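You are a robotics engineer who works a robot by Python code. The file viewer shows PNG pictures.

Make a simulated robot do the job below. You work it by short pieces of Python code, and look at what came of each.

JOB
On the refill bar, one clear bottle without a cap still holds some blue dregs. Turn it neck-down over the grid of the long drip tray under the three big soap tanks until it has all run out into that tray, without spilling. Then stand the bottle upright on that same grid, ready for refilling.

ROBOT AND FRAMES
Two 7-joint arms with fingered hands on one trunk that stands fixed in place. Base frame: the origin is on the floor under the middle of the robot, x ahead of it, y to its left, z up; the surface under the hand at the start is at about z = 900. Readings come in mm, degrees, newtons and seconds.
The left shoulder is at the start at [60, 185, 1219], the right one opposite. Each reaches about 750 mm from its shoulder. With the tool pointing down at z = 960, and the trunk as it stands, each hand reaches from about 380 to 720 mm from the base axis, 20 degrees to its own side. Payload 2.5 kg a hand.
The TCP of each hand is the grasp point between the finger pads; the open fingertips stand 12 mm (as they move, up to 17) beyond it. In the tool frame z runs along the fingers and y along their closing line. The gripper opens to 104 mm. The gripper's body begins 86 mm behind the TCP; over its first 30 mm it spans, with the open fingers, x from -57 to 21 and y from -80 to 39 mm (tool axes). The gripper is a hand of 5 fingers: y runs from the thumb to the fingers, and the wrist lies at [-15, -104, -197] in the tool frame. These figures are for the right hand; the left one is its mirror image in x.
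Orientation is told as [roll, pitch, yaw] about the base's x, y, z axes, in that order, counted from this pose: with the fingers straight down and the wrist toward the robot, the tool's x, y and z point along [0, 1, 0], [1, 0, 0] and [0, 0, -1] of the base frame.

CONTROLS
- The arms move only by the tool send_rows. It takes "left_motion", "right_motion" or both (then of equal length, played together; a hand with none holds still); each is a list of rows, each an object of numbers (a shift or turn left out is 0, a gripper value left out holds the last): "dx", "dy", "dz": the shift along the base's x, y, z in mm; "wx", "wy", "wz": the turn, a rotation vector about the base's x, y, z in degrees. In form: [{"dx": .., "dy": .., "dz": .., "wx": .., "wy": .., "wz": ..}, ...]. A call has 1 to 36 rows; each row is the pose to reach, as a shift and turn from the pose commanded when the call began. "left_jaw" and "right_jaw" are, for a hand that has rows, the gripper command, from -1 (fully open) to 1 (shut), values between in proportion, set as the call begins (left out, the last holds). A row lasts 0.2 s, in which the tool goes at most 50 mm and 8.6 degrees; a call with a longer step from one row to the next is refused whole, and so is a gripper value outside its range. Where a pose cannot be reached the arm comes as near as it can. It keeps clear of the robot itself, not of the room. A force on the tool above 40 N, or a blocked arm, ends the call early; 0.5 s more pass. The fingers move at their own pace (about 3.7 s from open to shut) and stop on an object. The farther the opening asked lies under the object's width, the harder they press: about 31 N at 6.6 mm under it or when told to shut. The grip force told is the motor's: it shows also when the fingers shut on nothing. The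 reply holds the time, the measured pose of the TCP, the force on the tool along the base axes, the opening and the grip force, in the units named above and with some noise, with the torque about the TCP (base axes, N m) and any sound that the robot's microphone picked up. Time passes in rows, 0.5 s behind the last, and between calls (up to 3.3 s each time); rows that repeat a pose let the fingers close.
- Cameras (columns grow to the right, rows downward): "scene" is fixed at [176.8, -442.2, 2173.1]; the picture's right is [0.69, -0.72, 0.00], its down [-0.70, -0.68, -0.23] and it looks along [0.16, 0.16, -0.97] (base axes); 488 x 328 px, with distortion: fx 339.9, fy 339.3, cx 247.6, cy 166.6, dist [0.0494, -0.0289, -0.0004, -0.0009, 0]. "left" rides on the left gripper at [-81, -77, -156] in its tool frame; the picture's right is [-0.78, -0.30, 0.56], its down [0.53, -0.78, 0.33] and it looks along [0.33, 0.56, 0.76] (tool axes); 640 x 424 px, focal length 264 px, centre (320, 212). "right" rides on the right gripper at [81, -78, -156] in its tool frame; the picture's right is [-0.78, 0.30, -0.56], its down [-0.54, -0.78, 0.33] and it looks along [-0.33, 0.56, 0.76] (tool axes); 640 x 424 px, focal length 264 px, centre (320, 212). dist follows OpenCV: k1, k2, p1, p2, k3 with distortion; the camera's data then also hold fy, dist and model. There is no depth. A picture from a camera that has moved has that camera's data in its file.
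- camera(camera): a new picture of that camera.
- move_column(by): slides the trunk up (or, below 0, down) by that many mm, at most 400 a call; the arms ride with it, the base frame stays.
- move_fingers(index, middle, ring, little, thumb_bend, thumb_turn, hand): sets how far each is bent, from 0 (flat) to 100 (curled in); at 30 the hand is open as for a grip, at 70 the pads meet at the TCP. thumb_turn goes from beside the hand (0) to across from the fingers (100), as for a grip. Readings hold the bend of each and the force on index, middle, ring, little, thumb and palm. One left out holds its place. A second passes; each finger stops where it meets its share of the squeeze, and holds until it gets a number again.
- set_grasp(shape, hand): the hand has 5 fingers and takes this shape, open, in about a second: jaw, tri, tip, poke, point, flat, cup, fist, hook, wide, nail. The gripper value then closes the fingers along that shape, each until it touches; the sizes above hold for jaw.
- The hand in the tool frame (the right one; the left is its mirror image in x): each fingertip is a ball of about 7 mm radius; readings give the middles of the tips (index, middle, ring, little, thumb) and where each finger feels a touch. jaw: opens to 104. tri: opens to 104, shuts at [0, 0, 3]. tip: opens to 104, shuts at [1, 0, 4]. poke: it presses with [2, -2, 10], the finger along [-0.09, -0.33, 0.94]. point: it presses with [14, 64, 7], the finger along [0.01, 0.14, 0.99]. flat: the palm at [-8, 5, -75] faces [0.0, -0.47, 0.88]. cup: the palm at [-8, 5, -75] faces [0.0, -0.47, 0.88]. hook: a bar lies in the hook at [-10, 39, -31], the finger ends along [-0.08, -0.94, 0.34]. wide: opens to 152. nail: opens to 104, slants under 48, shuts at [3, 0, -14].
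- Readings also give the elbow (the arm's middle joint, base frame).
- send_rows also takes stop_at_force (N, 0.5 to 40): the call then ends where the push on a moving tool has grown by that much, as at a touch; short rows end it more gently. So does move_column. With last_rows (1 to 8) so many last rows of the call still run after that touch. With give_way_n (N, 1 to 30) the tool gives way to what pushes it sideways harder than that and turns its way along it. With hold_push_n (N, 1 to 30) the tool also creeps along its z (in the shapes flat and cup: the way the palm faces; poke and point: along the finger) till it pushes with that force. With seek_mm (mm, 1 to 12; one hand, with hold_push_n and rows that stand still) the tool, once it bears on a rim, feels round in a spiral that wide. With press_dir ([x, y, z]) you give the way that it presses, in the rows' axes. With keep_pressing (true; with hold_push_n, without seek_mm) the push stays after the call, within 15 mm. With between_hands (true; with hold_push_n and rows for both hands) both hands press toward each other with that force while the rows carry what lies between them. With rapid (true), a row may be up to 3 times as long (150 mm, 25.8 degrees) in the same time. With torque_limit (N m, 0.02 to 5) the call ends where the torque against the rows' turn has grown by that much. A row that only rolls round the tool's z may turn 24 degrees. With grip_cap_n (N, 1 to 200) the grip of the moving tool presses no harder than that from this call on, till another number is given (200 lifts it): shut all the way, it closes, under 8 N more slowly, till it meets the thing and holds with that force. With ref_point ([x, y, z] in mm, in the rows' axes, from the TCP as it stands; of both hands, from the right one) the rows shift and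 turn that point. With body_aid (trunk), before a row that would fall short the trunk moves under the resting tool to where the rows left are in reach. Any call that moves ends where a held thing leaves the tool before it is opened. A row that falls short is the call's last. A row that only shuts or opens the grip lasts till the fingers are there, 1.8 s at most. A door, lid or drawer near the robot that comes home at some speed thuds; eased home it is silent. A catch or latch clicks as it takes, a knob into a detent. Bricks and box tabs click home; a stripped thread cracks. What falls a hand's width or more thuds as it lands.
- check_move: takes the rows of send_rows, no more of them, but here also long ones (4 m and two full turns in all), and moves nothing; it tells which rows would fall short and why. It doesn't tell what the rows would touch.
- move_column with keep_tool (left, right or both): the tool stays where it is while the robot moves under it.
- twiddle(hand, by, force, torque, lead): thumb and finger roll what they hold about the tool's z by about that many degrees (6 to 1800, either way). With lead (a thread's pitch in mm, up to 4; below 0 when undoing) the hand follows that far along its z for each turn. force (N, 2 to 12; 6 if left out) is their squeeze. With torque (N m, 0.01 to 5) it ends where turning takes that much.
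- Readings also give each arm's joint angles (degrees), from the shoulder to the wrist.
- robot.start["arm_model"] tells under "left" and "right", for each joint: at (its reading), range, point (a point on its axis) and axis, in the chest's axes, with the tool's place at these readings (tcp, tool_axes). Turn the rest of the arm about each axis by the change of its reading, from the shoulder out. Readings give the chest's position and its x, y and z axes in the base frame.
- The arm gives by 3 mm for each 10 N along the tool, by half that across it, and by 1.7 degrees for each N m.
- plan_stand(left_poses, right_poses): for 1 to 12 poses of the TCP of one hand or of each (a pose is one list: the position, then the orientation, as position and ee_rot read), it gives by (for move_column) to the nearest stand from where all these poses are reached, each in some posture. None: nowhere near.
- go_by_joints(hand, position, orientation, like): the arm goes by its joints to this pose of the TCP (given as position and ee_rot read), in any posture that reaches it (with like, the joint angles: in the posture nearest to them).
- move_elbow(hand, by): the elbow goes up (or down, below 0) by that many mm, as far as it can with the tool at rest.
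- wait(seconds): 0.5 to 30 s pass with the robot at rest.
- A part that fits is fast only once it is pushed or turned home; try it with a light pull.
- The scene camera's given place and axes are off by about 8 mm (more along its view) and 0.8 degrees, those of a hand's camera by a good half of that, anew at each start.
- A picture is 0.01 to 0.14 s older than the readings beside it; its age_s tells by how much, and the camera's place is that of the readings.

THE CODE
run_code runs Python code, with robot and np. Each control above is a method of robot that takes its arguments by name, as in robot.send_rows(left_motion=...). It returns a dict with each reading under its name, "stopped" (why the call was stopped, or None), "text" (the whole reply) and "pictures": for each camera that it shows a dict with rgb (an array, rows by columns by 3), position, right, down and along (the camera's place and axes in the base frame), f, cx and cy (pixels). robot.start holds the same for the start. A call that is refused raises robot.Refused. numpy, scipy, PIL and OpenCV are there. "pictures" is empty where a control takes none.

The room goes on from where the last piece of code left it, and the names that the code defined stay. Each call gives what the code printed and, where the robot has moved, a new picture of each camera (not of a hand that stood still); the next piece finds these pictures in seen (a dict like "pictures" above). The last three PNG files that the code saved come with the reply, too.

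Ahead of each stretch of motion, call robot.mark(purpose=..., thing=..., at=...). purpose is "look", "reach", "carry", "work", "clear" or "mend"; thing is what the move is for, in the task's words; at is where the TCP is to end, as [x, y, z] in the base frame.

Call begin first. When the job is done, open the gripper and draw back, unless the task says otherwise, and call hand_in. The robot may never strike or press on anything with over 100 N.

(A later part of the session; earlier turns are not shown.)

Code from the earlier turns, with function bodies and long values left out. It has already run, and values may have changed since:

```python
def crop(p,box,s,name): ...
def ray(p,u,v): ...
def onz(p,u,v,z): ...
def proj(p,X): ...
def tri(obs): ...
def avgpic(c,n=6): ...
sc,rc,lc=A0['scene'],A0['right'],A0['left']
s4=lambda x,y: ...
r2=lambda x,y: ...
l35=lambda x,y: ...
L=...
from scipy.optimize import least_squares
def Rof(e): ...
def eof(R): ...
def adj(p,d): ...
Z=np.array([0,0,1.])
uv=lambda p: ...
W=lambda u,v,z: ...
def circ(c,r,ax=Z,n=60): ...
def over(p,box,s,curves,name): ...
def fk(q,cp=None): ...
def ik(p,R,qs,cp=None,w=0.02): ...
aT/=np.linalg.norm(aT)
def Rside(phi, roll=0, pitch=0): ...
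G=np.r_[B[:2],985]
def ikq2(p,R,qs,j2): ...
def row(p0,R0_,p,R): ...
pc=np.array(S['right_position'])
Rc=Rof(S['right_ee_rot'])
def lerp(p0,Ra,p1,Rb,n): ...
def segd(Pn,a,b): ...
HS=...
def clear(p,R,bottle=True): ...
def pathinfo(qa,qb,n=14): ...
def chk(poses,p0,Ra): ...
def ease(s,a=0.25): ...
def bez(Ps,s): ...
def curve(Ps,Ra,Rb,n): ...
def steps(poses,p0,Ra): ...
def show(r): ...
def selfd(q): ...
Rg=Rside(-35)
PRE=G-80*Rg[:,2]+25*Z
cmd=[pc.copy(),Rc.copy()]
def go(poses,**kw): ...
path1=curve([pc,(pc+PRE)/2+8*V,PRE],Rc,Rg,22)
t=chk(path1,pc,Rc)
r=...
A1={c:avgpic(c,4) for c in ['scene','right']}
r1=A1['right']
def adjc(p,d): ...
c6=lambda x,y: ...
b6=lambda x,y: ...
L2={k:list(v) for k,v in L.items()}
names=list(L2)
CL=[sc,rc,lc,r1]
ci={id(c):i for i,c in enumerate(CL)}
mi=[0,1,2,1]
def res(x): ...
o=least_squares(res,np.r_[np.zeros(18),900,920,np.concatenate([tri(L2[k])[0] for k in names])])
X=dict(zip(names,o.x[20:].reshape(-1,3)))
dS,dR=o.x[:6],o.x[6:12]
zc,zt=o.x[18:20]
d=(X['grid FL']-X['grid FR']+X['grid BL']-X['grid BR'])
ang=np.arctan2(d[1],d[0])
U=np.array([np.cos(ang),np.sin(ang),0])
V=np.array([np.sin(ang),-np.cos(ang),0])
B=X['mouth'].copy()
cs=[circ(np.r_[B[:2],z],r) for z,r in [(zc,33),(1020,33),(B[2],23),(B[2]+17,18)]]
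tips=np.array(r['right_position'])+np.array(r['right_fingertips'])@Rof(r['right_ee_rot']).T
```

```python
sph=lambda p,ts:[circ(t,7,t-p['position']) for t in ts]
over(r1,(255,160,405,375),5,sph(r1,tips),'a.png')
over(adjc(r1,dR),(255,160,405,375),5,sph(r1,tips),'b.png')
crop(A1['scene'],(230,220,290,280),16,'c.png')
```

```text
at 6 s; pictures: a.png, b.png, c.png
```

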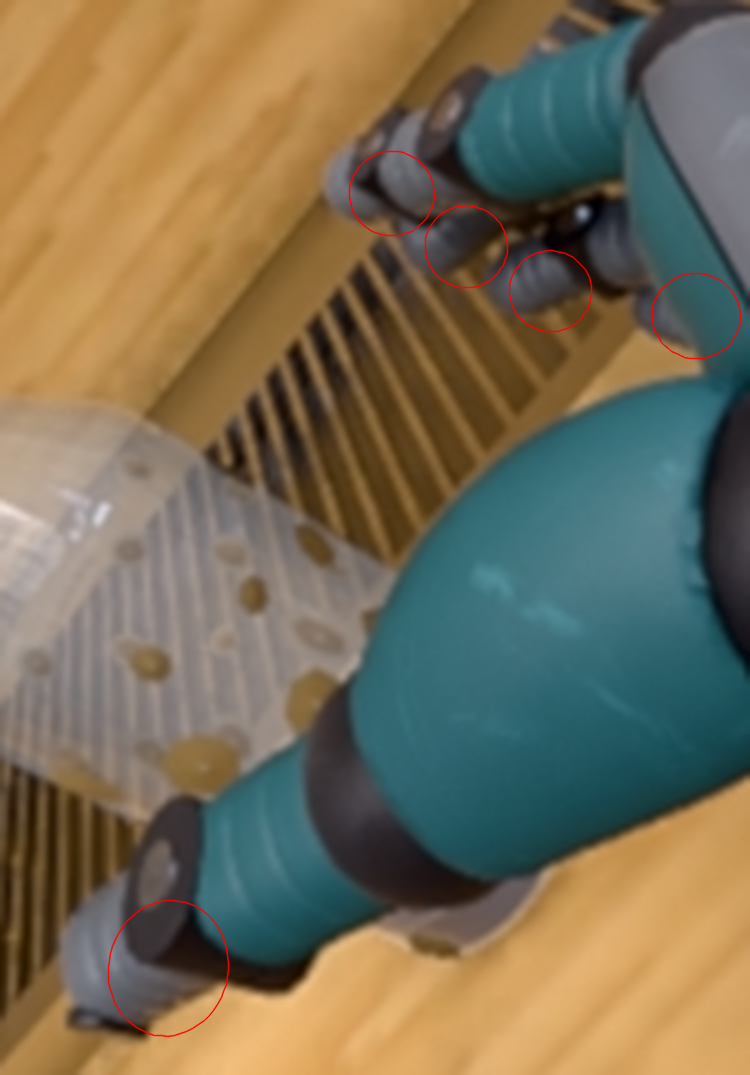

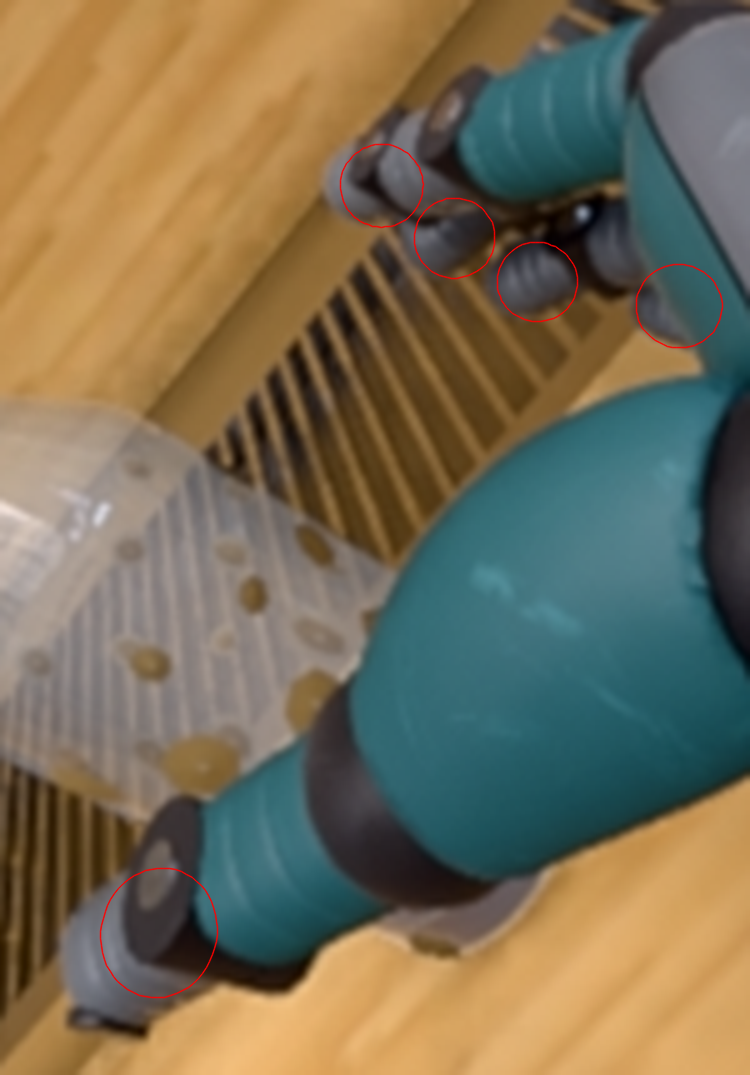

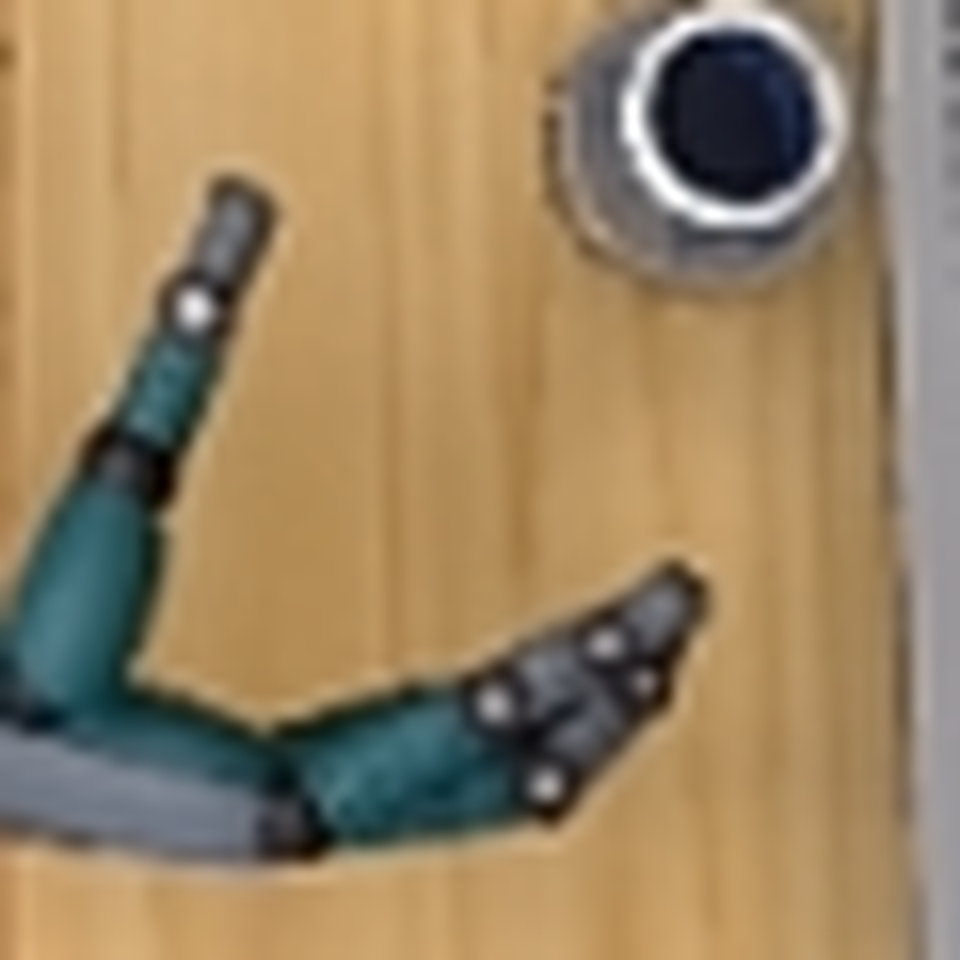

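```python
G=np.array([283.5,-466.5,997.])
caps=[]
for u in [-238,30,300]:
    caps+=[(W(u,662,1138),W(u,672,1228),10),(W(u,675,1228),W(u,685,1335),14),(W(u,675,1228),W(u,760,1228),14)]
from scipy.interpolate import PchipInterpolator as PI
def pourpose(a,phi=-42,ulip=-65,v=664):
    R=Rside(phi,a)
    z=float(PI([0,30,60,90,120,150,180],[1040,1038,1022,1005,1025,1046,1052])(a))
    du=float(PI([0,60,90,120,150,180],[-65,-72,-74,-55,-25,0])(a))
    left=np.cross(Z,R@aT)
    return W(ulip,v,z)+du*left,R
def botpts(p,R):
    return np.vstack([circ(p+h*R[:,0],rr,R[:,0],24) for h,rr in [(-91,33),(23,33),(57,23),(74,18)]])
for a in range(0,181,15):
    p,R=pourpose(a);bp=botpts(p,R);m=circ(p+74*R[:,0],17,R[:,0]);lip=m[np.argmin(m[:,2]-1e-3*m@U)]
    print(a,uv(p),{k:int(v) for k,v in clear(p,R,False).items()},'bottle low',int(bp[:,2].min()-924),'tap',int(min(segd(bp,a_,b_).min()-c for a_,b_,c in caps)),'lip',uv(lip),'cam',uv(p+R@[81,-78,-156]))
plan=[(G,Rg),(G+45*Z,Rg)]+[pourpose(a) for a in list(range(0,181,15))+list(range(165,-1,-15))]+[(W(-130,664,1015),Rside(-42))]
print(chk(plan,*cmd))
q=np.array(r['right_joint angles'])
for p,R in plan[:15]:
    q,e=ik(p,R,q);print(q,round(e,1),uv(fk(q)[2][3]))
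```

```text
0 [-129.9  667.6 1040. ] {'tap': 71, 'tank': 18, 'top': 70, 'bottle': 999} bottle low 25 tap 83 lip [-112.9  667.  1114. ] cam [-171.4  498.2 1121. ]
15 [-132.   667.7 1039.4] {'tap': 54, 'tank': 18, 'top': 79, 'bottle': 999} bottle low 19 tap 95 lip [ -96.5  666.4 1106.5] cam [-151.5  497.1 1126. ]
30 [-133.9  667.8 1038. ] {'tap': 44, 'tank': 18, 'top': 88, 'bottle': 999} bottle low 18 tap 98 lip [ -82.3  664.8 1093.6] cam [-130.7  495.9 1124.2]
45 [-135.5  667.9 1031.6] {'tap': 46, 'tank': 18, 'top': 83, 'bottle': 999} bottle low 20 tap 106 lip [ -71.3  664.1 1071.9] cam [-110.5  494.8 1111.7]
60 [-136.9  667.9 1022. ] {'tap': 54, 'tank': 18, 'top': 66, 'bottle': 999} bottle low 23 tap 118 lip [ -64.4  664.6 1044.3] cam [ -92.3  493.8 1090.4]
75 [-138.2  668.  1011.4] {'tap': 51, 'tank': 18, 'top': 51, 'bottle': 999} bottle low 32 tap 108 lip [ -62.5  663.  1014.2] cam [ -77.8  493.  1063.5]
90 [-138.9  668.1 1005. ] {'tap': 56, 'tank': 19, 'top': 43, 'bottle': 999} bottle low 48 tap 90 lip [-65.  664.3 988. ] cam [ -67.4  492.5 1037.2]
105 [-132.3  667.7 1012.4] {'tap': 68, 'tank': 20, 'top': 52, 'bottle': 999} bottle low 50 tap 65 lip [-65.4 663.5 976.9] cam [ -55.3  491.8 1022.6]
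120 [-119.9  667.  1025. ] {'tap': 94, 'tank': 21, 'top': 69, 'bottle': 999} bottle low 48 tap 57 lip [-64.4 663.6 973.3] cam [ -43.2  491.1 1012.4]
135 [-105.4  666.2 1036.9] {'tap': 70, 'tank': 23, 'top': 67, 'bottle': 999} bottle low 47 tap 64 lip [-65.2 664.5 972.6] cam [ -34.9  490.7 1002.4]
150 [ -90.   665.4 1046. ] {'tap': 57, 'tank': 24, 'top': 56, 'bottle': 999} bottle low 48 tap 69 lip [-67.7 664.5 973.4] cam [-31.1 490.5 991.9]
165 [ -76.9  664.7 1050.2] {'tap': 30, 'tank': 25, 'top': 45, 'bottle': 999} bottle low 50 tap 88 lip [-74.2 663.9 974.3] cam [-34.3 490.6 980.3]
180 [ -65.  664. 1052.] {'tap': 23, 'tank': 26, 'top': 35, 'bottle': 999} bottle low 53 tap 52 lip [-48.  664.3 978. ] cam [-42.2 491.1 971. ]
every row is in reach
[ 37.9 -10.4 120.5 119.   62.8 -89.2  -0.3] 0.0 [  46.   261.8 1001. ]
[ 40.1  -9.2 117.2 127.8  58.7 -92.    8.3] 0.0 [  48.3  272.9 1007.3]
[ 50.5  -0.9 104.2 105.7  42.2 -68.5  -1.2] 0.0 [  47.   329.2 1043.5]
[ 46.9  -0.8 100.2 106.7  42.4 -66.7 -11. ] 0.0 [  39.   322.3 1031.9]
[ 43.3  -0.9  96.1 107.9  42.5 -64.5 -20.8] 0.0 [  31.1  314.3 1020.8]
[ 39.3  -1.2  92.3 108.5  43.1 -61.6 -31.5] 0.0 [  23.   303.8 1009.2]
[ 35.   -2.   88.6 108.7  44.1 -58.  -42.8] 0.0 [ 14.9 290.9 997.8]
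[ 30.7  -2.8  84.7 108.7  45.2 -53.7 -54.5] 0.0 [  6.5 276.7 987.2]
[ 26.5  -3.6  80.4 109.2  45.1 -49.4 -65.6] 0.0 [ -2.  262.8 978.3]
[ 24.   -4.8  74.9 111.8  41.  -46.1 -74. ] 0.0 [ -4.3 252.1 973.8]
[ 22.3  -6.2  68.9 114.8  34.3 -43.4 -81.5] 0.0 [ -2.7 243.  971.6]
[ 20.8  -7.6  62.7 116.9  26.8 -40.6 -89. ] 0.0 [ -1.1 234.5 970. ]
[ 19.2  -8.7  56.7 117.8  19.  -37.6 -96.4] 0.0 [ -0.7 226.  968.2]
[  16.9   -9.1   51.2  117.3   11.9  -34.  -103.7] 0.0 [ -5.  217.7 965.1]
[  14.5   -8.9   46.5  116.     4.8  -30.6 -110.7] 0.0 [-11.5 210.7 962. ]
at 6 s; pictures: scene
```

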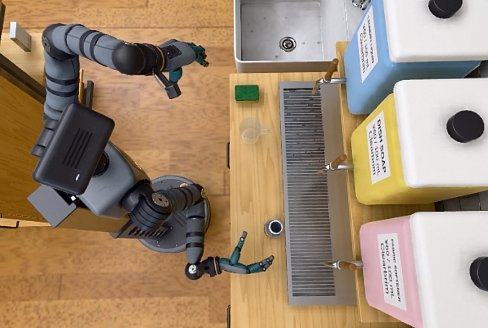

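```python
robot.mark(purpose='reach',thing='clear bottle with blue dregs',at=[float(x) for x in G])
r=go(curve([cmd[0],G-35*Rg[:,2],G],cmd[1],Rg,7));show(r)
tips=np.array(r['right_position'])+np.array(r['right_fingertips'])@Rof(r['right_ee_rot']).T
A2={c:avgpic(c,3) for c in ['scene','right']}
cs=[circ(np.r_[r['right_position'][:2],z],rr) for z,rr in [(zc,33),(1020,33),(B[2],23),(B[2]+17,18)]]
over(adjc(A2['scene'],dS),(230,190,320,270),10,cs+[circ(t,7) for t in tips],'a.png')
over(adjc(A2['right'],dR),(120,100,440,380),3.5,cs,'b.png')
```

```text
stopped None
clock 8.2
right_position [282.0, -466.3, 998.2]
right_ee_rot [89.6, 0.1, -88.0]
right_force [0.1, 0.7, 1.0]
right_wrist_torque [0.02, -0.01, -0.02]
right_grip_width 103.7
right_gripper_force 0.0
right_bend [30.0, 30.0, 30.0, 30.0, 30.0, 97.0]
right_finger forces [0.1, 0.0, 0.0, 0.0, 0.0, 0.1]
right_joint angles [49.8, -1.8, 131.6, 120.1, 53.8, -103.0, -7.7]
right_elbow [258.6, -193.5, 1037.0]
chest position [2.7, -0.8, 1218.7]
right joints allow a turn about the tool's z of [50.0, -180.0]
at 8 s; pictures: scene, right, a.png, b.png
```

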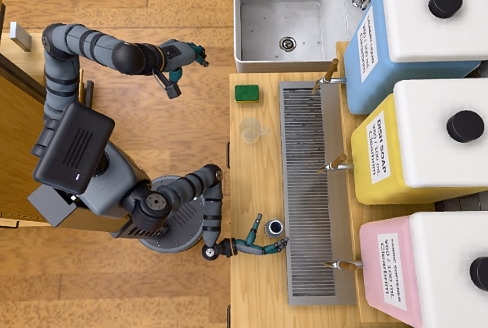

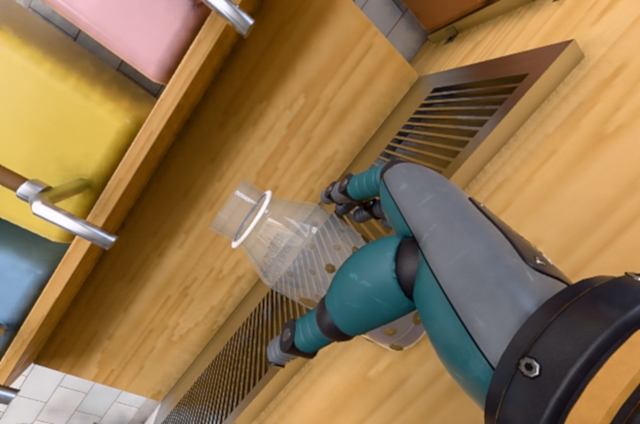

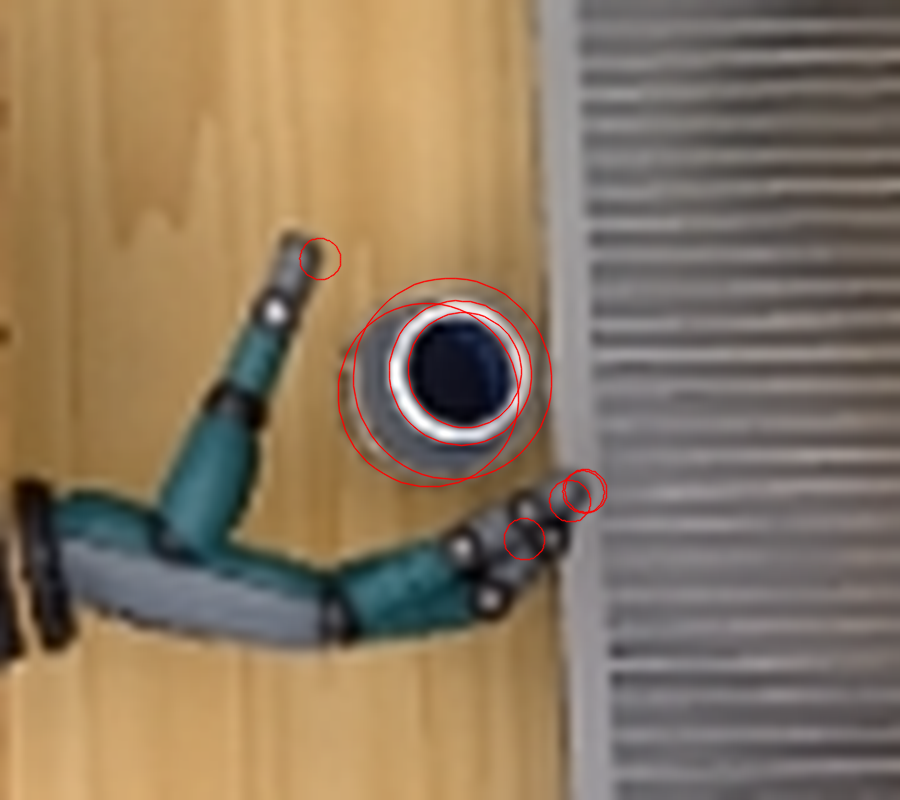

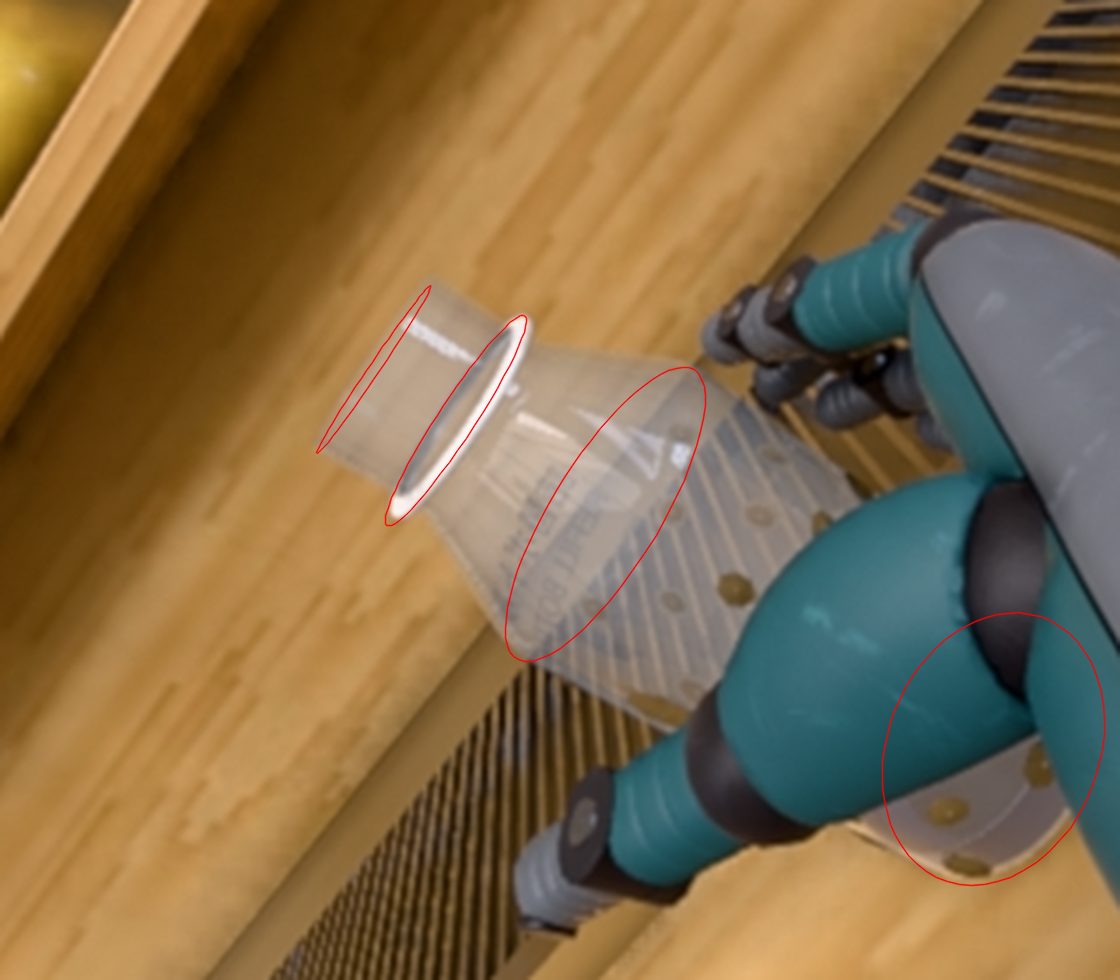

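```python
G2=G+4*Rg[:,2]+1*Rg[:,1]
robot.mark(purpose='reach',thing='clear bottle with blue dregs',at=[float(x) for x in G2])
r=go([(G2,Rg)]*8,right_jaw=1,grip_cap_n=12);show(r);print(r['right_fingertips'])
def look(r,n=3):
    A={c:avgpic(c,n) for c in ['scene','right']}
    p=np.array(r['right_position']);R=Rof(r['right_ee_rot'])
    cs=[circ(p+h*R[:,0],rr,R[:,0]) for h,rr in [(-92,33),(22,33),(55.5,23),(72.5,18)]]
    over(adjc(A['scene'],dS),(220,160,370,290),7,cs,'a.png')
    over(adjc(A['right'],dR),(120,100,440,380),3.5,cs,'b.png')
    return A
A3=look(r)
```

```text
stopped None
clock 10.3
right_position [285.2, -466.6, 998.3]
right_ee_rot [89.7, 0.2, -88.0]
right_force [0.7, 0.0, 0.2]
right_wrist_torque [0.02, 0.0, -0.01]
right_grip_width 59.5
right_gripper_force 11.1
right_bend [46.0, 46.0, 47.0, 47.0, 48.0, 99.0]
right_finger forces [4.9, 2.0, 1.5, 0.0, 8.7, 0.0]
right_joint angles [51.5, -0.9, 132.2, 120.0, 52.2, -103.8, -9.1]
right_elbow [263.2, -194.6, 1040.8]
chest position [2.7, -0.7, 1218.7]
right_mean force [-0.16, 0.01, 0.05]
right_touch [[6.5, 32.9, 3.9], [-11.6, 32.0, 4.3], [-28.6, 32.0, -0.5], None, [1.4, -30.7, 2.9]]
right joints allow a turn about the tool's z of [50.0, -180.0]
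[[6.0, 37.8, 4.0], [-10.8, 37.9, 3.8], [-27.5, 36.7, 0.0], [-43.4, 39.7, -12.3], [0.5, -35.7, 2.3]]
at 10 s; pictures: scene, right, a.png, b.png
```

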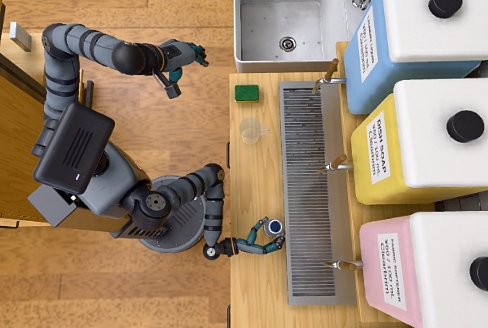

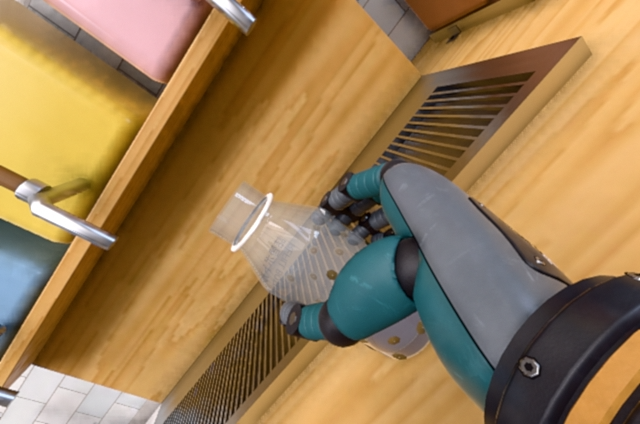

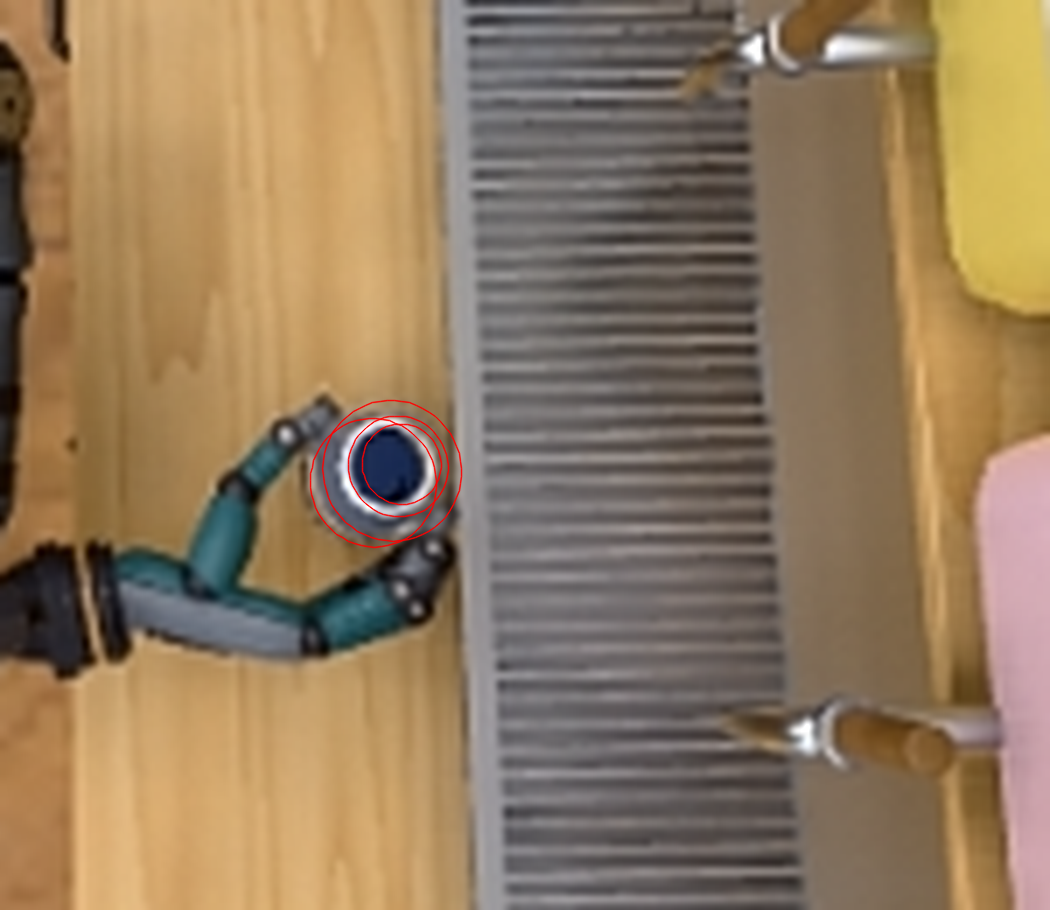

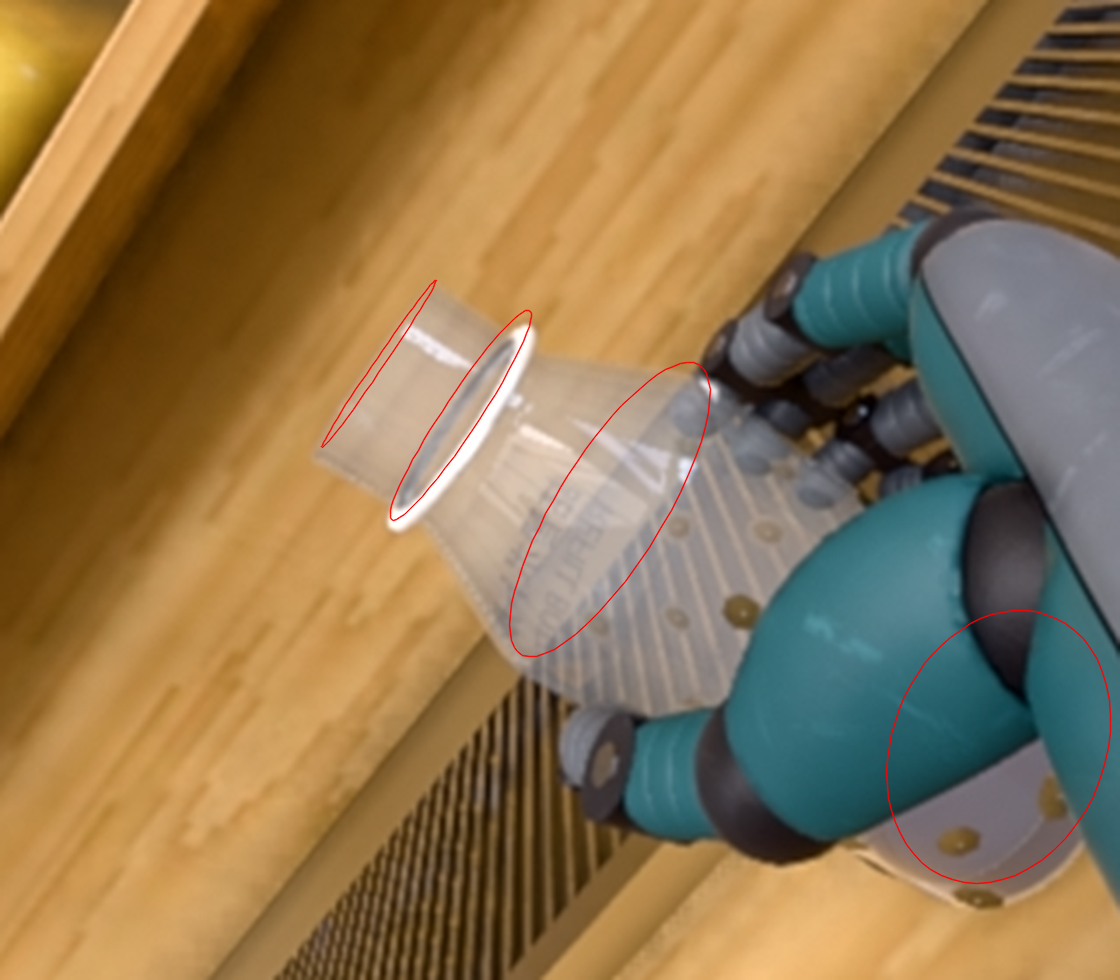

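```python
HS[:5,:3]=np.array(r['right_fingertips']); HS[5]=[0,-48,-30,12];HS[7]=[8,58,-25,12]
def pourpose(a,phi=-42,v=666):
    R=Rside(phi,a)
    z=float(PI([0,30,60,90,120,150,180],[1042,1040,1025,1008,1025,1044,1050])(a))
    u=float(PI([0,60,90,120,150,180],[-122,-140,-146,-135,-117,-105])(a))
    return W(u,v,z),R
for a in range(0,181,15):
    p,R=pourpose(a);bp=botpts(p,R);m=circ(p+74*R[:,0],17,R[:,0]);lip=m[np.argmin(m[:,2]-1e-3*m@U)]
    print(a,uv(p),{k:int(v) for k,v in clear(p,R,False).items() if k in('tap','top')},'bottle low',int(bp[:,2].min()-924),'tap',int(min(segd(bp,a_,b_).min()-c for a_,b_,c in caps)),'lip',uv(lip))
p0_,R0p=pourpose(0)
carry=curve([G2,G2+45*Z,G2+55*Z,p0_+5*Z-50*V,p0_],Rg,R0p,12)
print([(int(p@V+33),int(p[2]-92)) for p,R in carry])
t=chk(carry+[pourpose(a) for a in list(range(20,181,20))+list(range(160,-1,-20))],*cmd);print(t)
if t=='every row is in reach':
    robot.mark(purpose='carry',thing='clear bottle, to over the grid of the drip tray',at=[float(x) for x in p0_])
    r=go(carry);show(r);A4=look(r)
```

```text
0 [-122.  666. 1042.] {'tap': 72, 'top': 72} bottle low 27 tap 90 lip [-105.   665.4 1116. ]
15 [-127.2  666.  1041.4] {'tap': 55, 'top': 81} bottle low 21 tap 97 lip [ -91.7  664.7 1108.5]
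30 [-132.  666. 1040.] {'tap': 44, 'top': 90} bottle low 20 tap 98 lip [ -80.4  663.  1095.6]
45 [-136.2  666.  1034.1] {'tap': 44, 'top': 94} bottle low 22 tap 104 lip [ -72.   662.2 1074.4]
60 [-140.  666. 1025.] {'tap': 51, 'top': 86} bottle low 26 tap 115 lip [ -67.5  662.7 1047.3]
75 [-143.9  666.  1014.5] {'tap': 47, 'top': 72} bottle low 35 tap 105 lip [ -68.2  661.  1017.3]
90 [-146.  666. 1008.] {'tap': 50, 'top': 65} bottle low 51 tap 87 lip [-72.1 662.2 991. ]
105 [-142.2  666.  1014.3] {'tap': 60, 'top': 72} bottle low 52 tap 60 lip [-75.3 661.8 978.7]
120 [-135.  666. 1025.] {'tap': 82, 'top': 77} bottle low 48 tap 46 lip [-79.5 662.6 973.3]
135 [-126.1  666.  1035.6] {'tap': 88, 'top': 66} bottle low 46 tap 53 lip [-85.8 664.3 971.3]
150 [-117.  666. 1044.] {'tap': 77, 'top': 54} bottle low 46 tap 46 lip [-94.7 665.1 971.4]
165 [-110.3  666.  1048.1] {'tap': 62, 'top': 43} bottle low 48 tap 63 lip [-107.6  665.3  972.3]
180 [-105.  666. 1050.] {'tap': 51, 'top': 33} bottle low 51 tap 90 lip [-88.  666.3 976. ]
[(567, 908), (567, 917), (568, 929), (572, 940), (581, 947), (595, 952), (614, 954), (637, 954), (662, 953), (683, 951), (695, 950), (699, 950)]
every row is in reach
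stopped None
clock 13.1
right_position [382.0, -558.5, 1043.2]
right_ee_rot [89.7, 0.1, -95.1]
right_force [-0.7, -1.5, -0.3]
right_wrist_torque [-0.02, -0.02, -0.02]
right_grip_width 57.3
right_gripper_force 12.3
right_bend [47.0, 47.0, 47.0, 47.0, 49.0, 100.0]
right_finger forces [6.0, 3.1, 1.9, 0.1, 10.9, 0.0]
right_joint angles [65.5, 2.5, 115.7, 108.3, 34.6, -78.6, -13.5]
right_elbow [300.0, -214.4, 1099.7]
chest position [4.6, -2.4, 1218.7]
right_touch [[5.5, 31.8, 4.3], [-11.4, 32.3, 3.4], [-27.1, 32.2, 0.5], None, [0.3, -29.6, 3.2]]
right joints allow a turn about the tool's z of [170.0, -170.0]
at 13 s; pictures: scene, right, a.png, b.png
```

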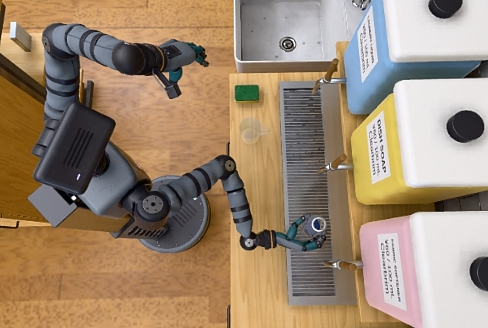

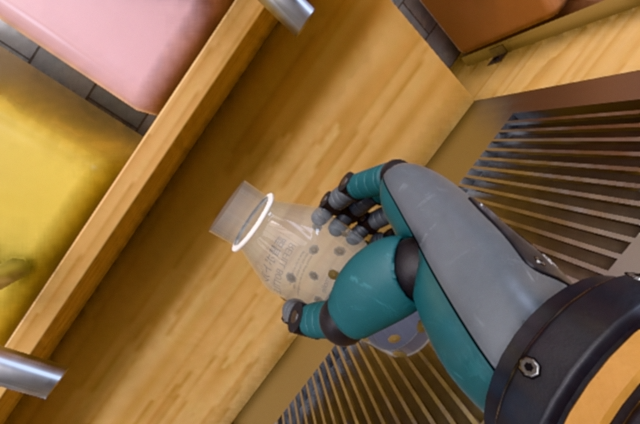

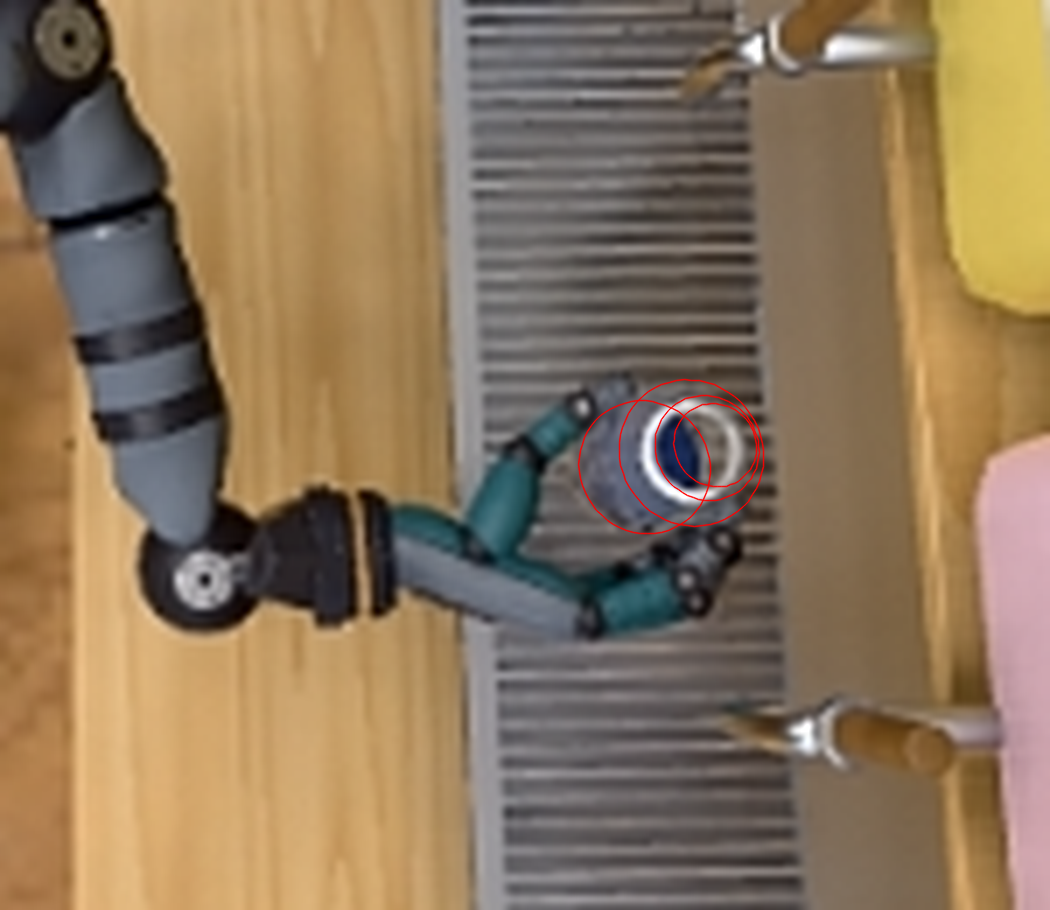

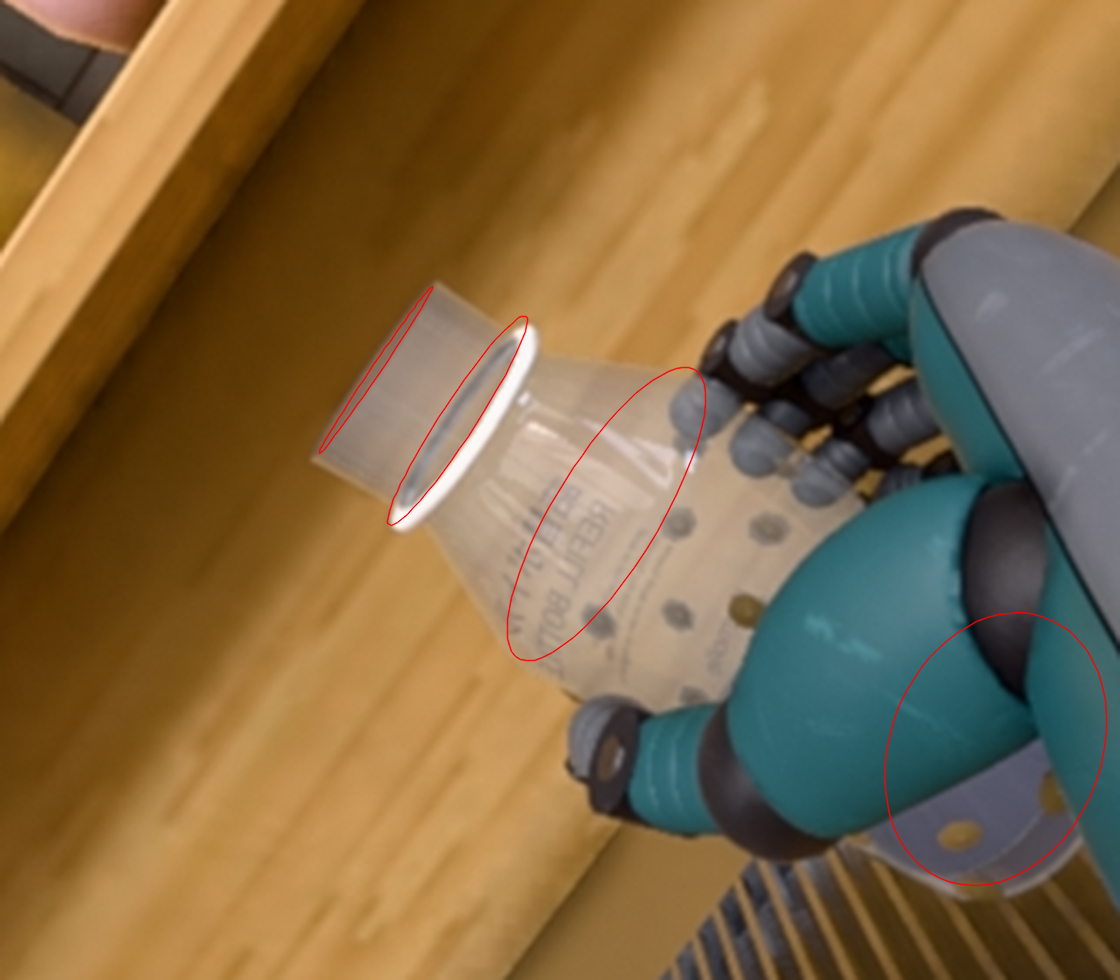

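```python
angs=[2,7,14,22,30,38,46,54,62,69,76,82,88,93,98,103,107,111,115,118,120]
ps=[pourpose(a) for a in angs];print(steps(ps,*cmd))
t=chk(ps+[pourpose(a) for a in [140,160,180]],*cmd);print(t)
if t=='every row is in reach':
    robot.mark(purpose='work',thing='pour the blue dregs from the bottle into the drip tray',at=[float(x) for x in ps[-1][0]])
    r=go(ps);show(r)
    if r['pictures']: crop(r['pictures']['right'],(0,0,640,424),1.8,'c.png')
    A5=look(r,1)
```

```text
(np.float64(5.484097597359804), np.float64(8.000000000000009))
every row is in reach
stopped None
clock 17.8
right_position [372.4, -567.7, 1024.9]
right_ee_rot [-43.5, -43.5, -8.9]
right_force [0.0, 0.6, -1.0]
right_wrist_torque [-0.01, 0.01, -0.01]
right_grip_width 57.0
right_gripper_force 12.3
right_bend [47.0, 47.0, 48.0, 47.0, 49.0, 100.0]
right_finger forces [6.4, 3.4, 1.5, 0.1, 11.7, 0.1]
right_joint angles [62.0, -6.3, 104.7, 115.5, 33.4, -71.4, -122.8]
right_elbow [294.9, -175.2, 1088.3]
chest position [4.3, -1.8, 1219.9]
right_touch [[6.0, 32.1, 4.2], [-10.9, 31.9, 3.0], [-27.4, 31.0, 0.7], None, [0.9, -31.2, 2.8]]
right joints allow a turn about the tool's z of [250.0, -120.0]
at 18 s; pictures: scene, right, a.png, b.png
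```

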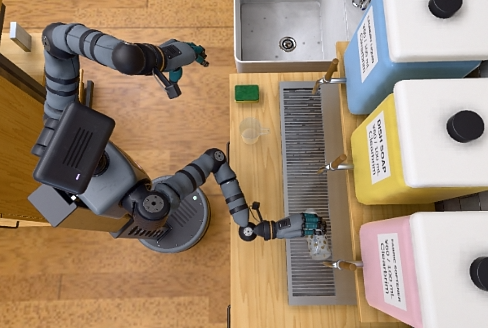

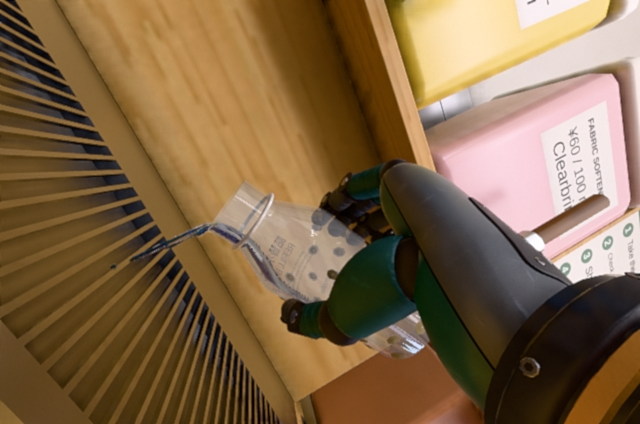

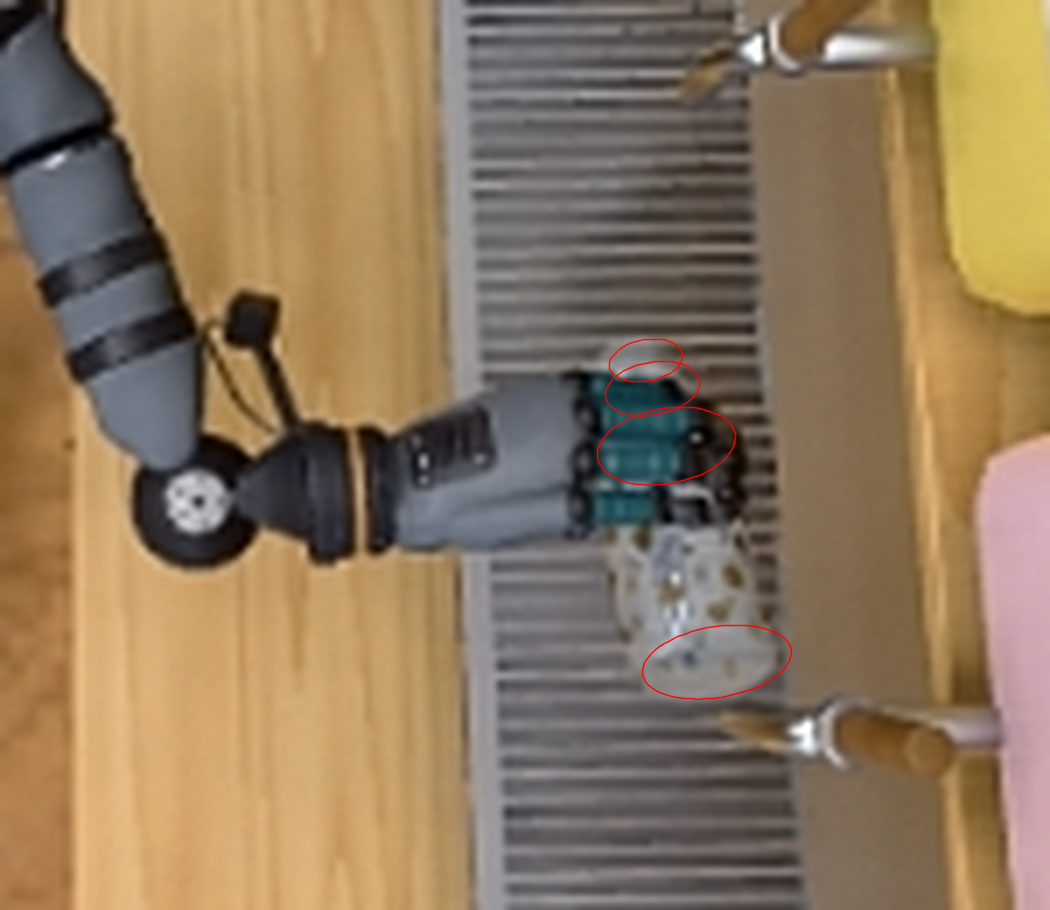

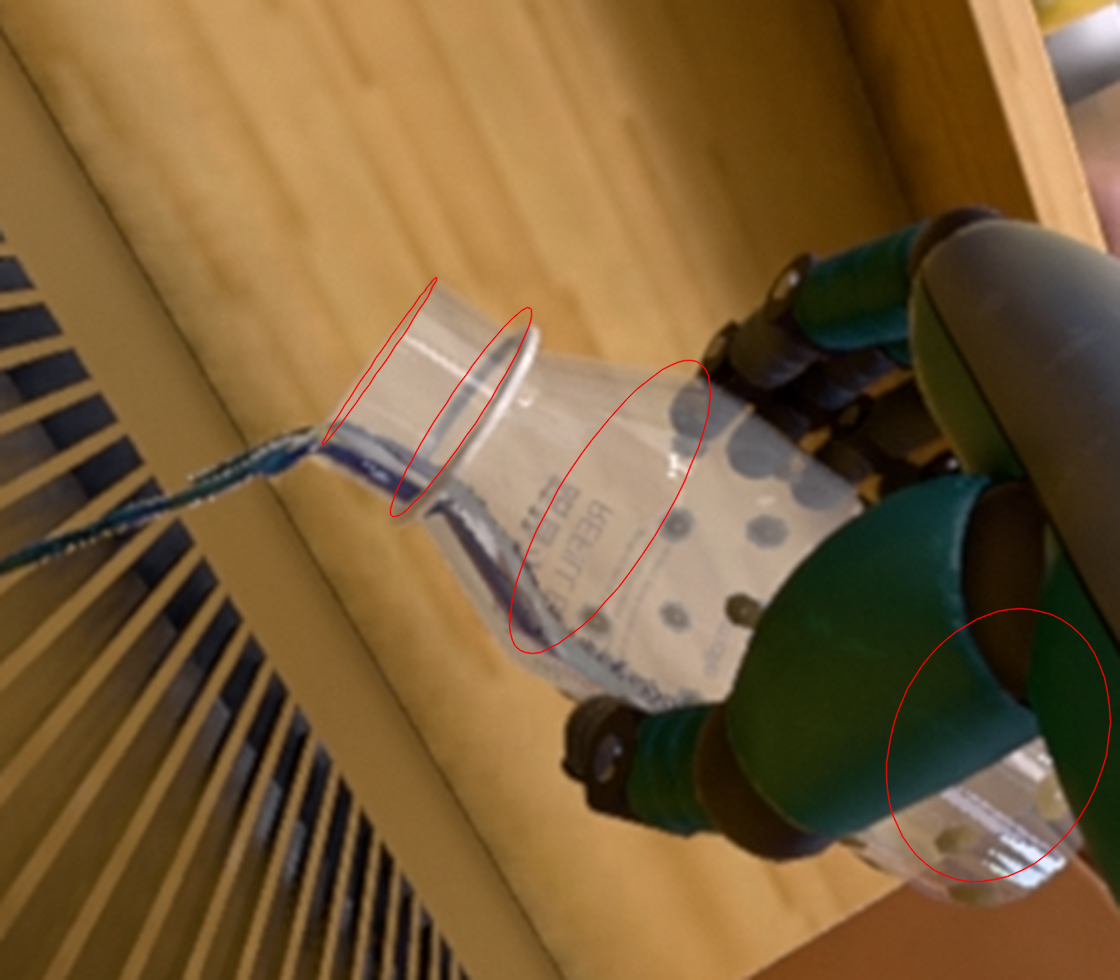

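```python
angs=[122,126,131,137,143,149,155,160,165,168,170]
ps=[pourpose(a) for a in angs]
t=chk(ps,*cmd);print(t)
if t=='every row is in reach':
    robot.mark(purpose='work',thing='drain the bottle neck-down into the drip tray',at=[float(x) for x in ps[-1][0]])
    r=go(ps);show(r)
    pa=robot.camera(camera='right')['pictures']['right'];crop(pa,(0,20,460,400),2.5,'a.png')
    r=robot.wait(seconds=3);print(r['clock'])
    pb=robot.camera(camera='right')['pictures']['right'];crop(pb,(0,20,460,400),2.5,'b.png')
```

```text
every row is in reach
stopped None
clock 24.5
right_position [392.0, -546.9, 1049.2]
right_ee_rot [-84.1, -8.0, 10.5]
right_force [0.3, -0.6, -0.8]
right_wrist_torque [-0.03, -0.02, -0.01]
right_grip_width 57.0
right_gripper_force 11.8
right_bend [47.0, 47.0, 48.0, 47.0, 49.0, 100.0]
right_finger forces [6.4, 3.6, 1.5, 0.0, 11.6, 0.1]
right_joint angles [62.0, -17.2, 99.7, 118.2, 33.7, -61.9, -172.8]
right_elbow [293.7, -125.1, 1092.4]
chest position [4.3, -0.6, 1219.7]
right_touch [[5.5, 31.8, 4.3], [-10.6, 32.0, 4.5], [-27.7, 31.8, 0.5], None, [1.1, -30.5, 2.6]]
right joints allow a turn about the tool's z of [40.0, -150.0]
28.1
at 28 s; pictures: scene, right, a.png, b.png
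```

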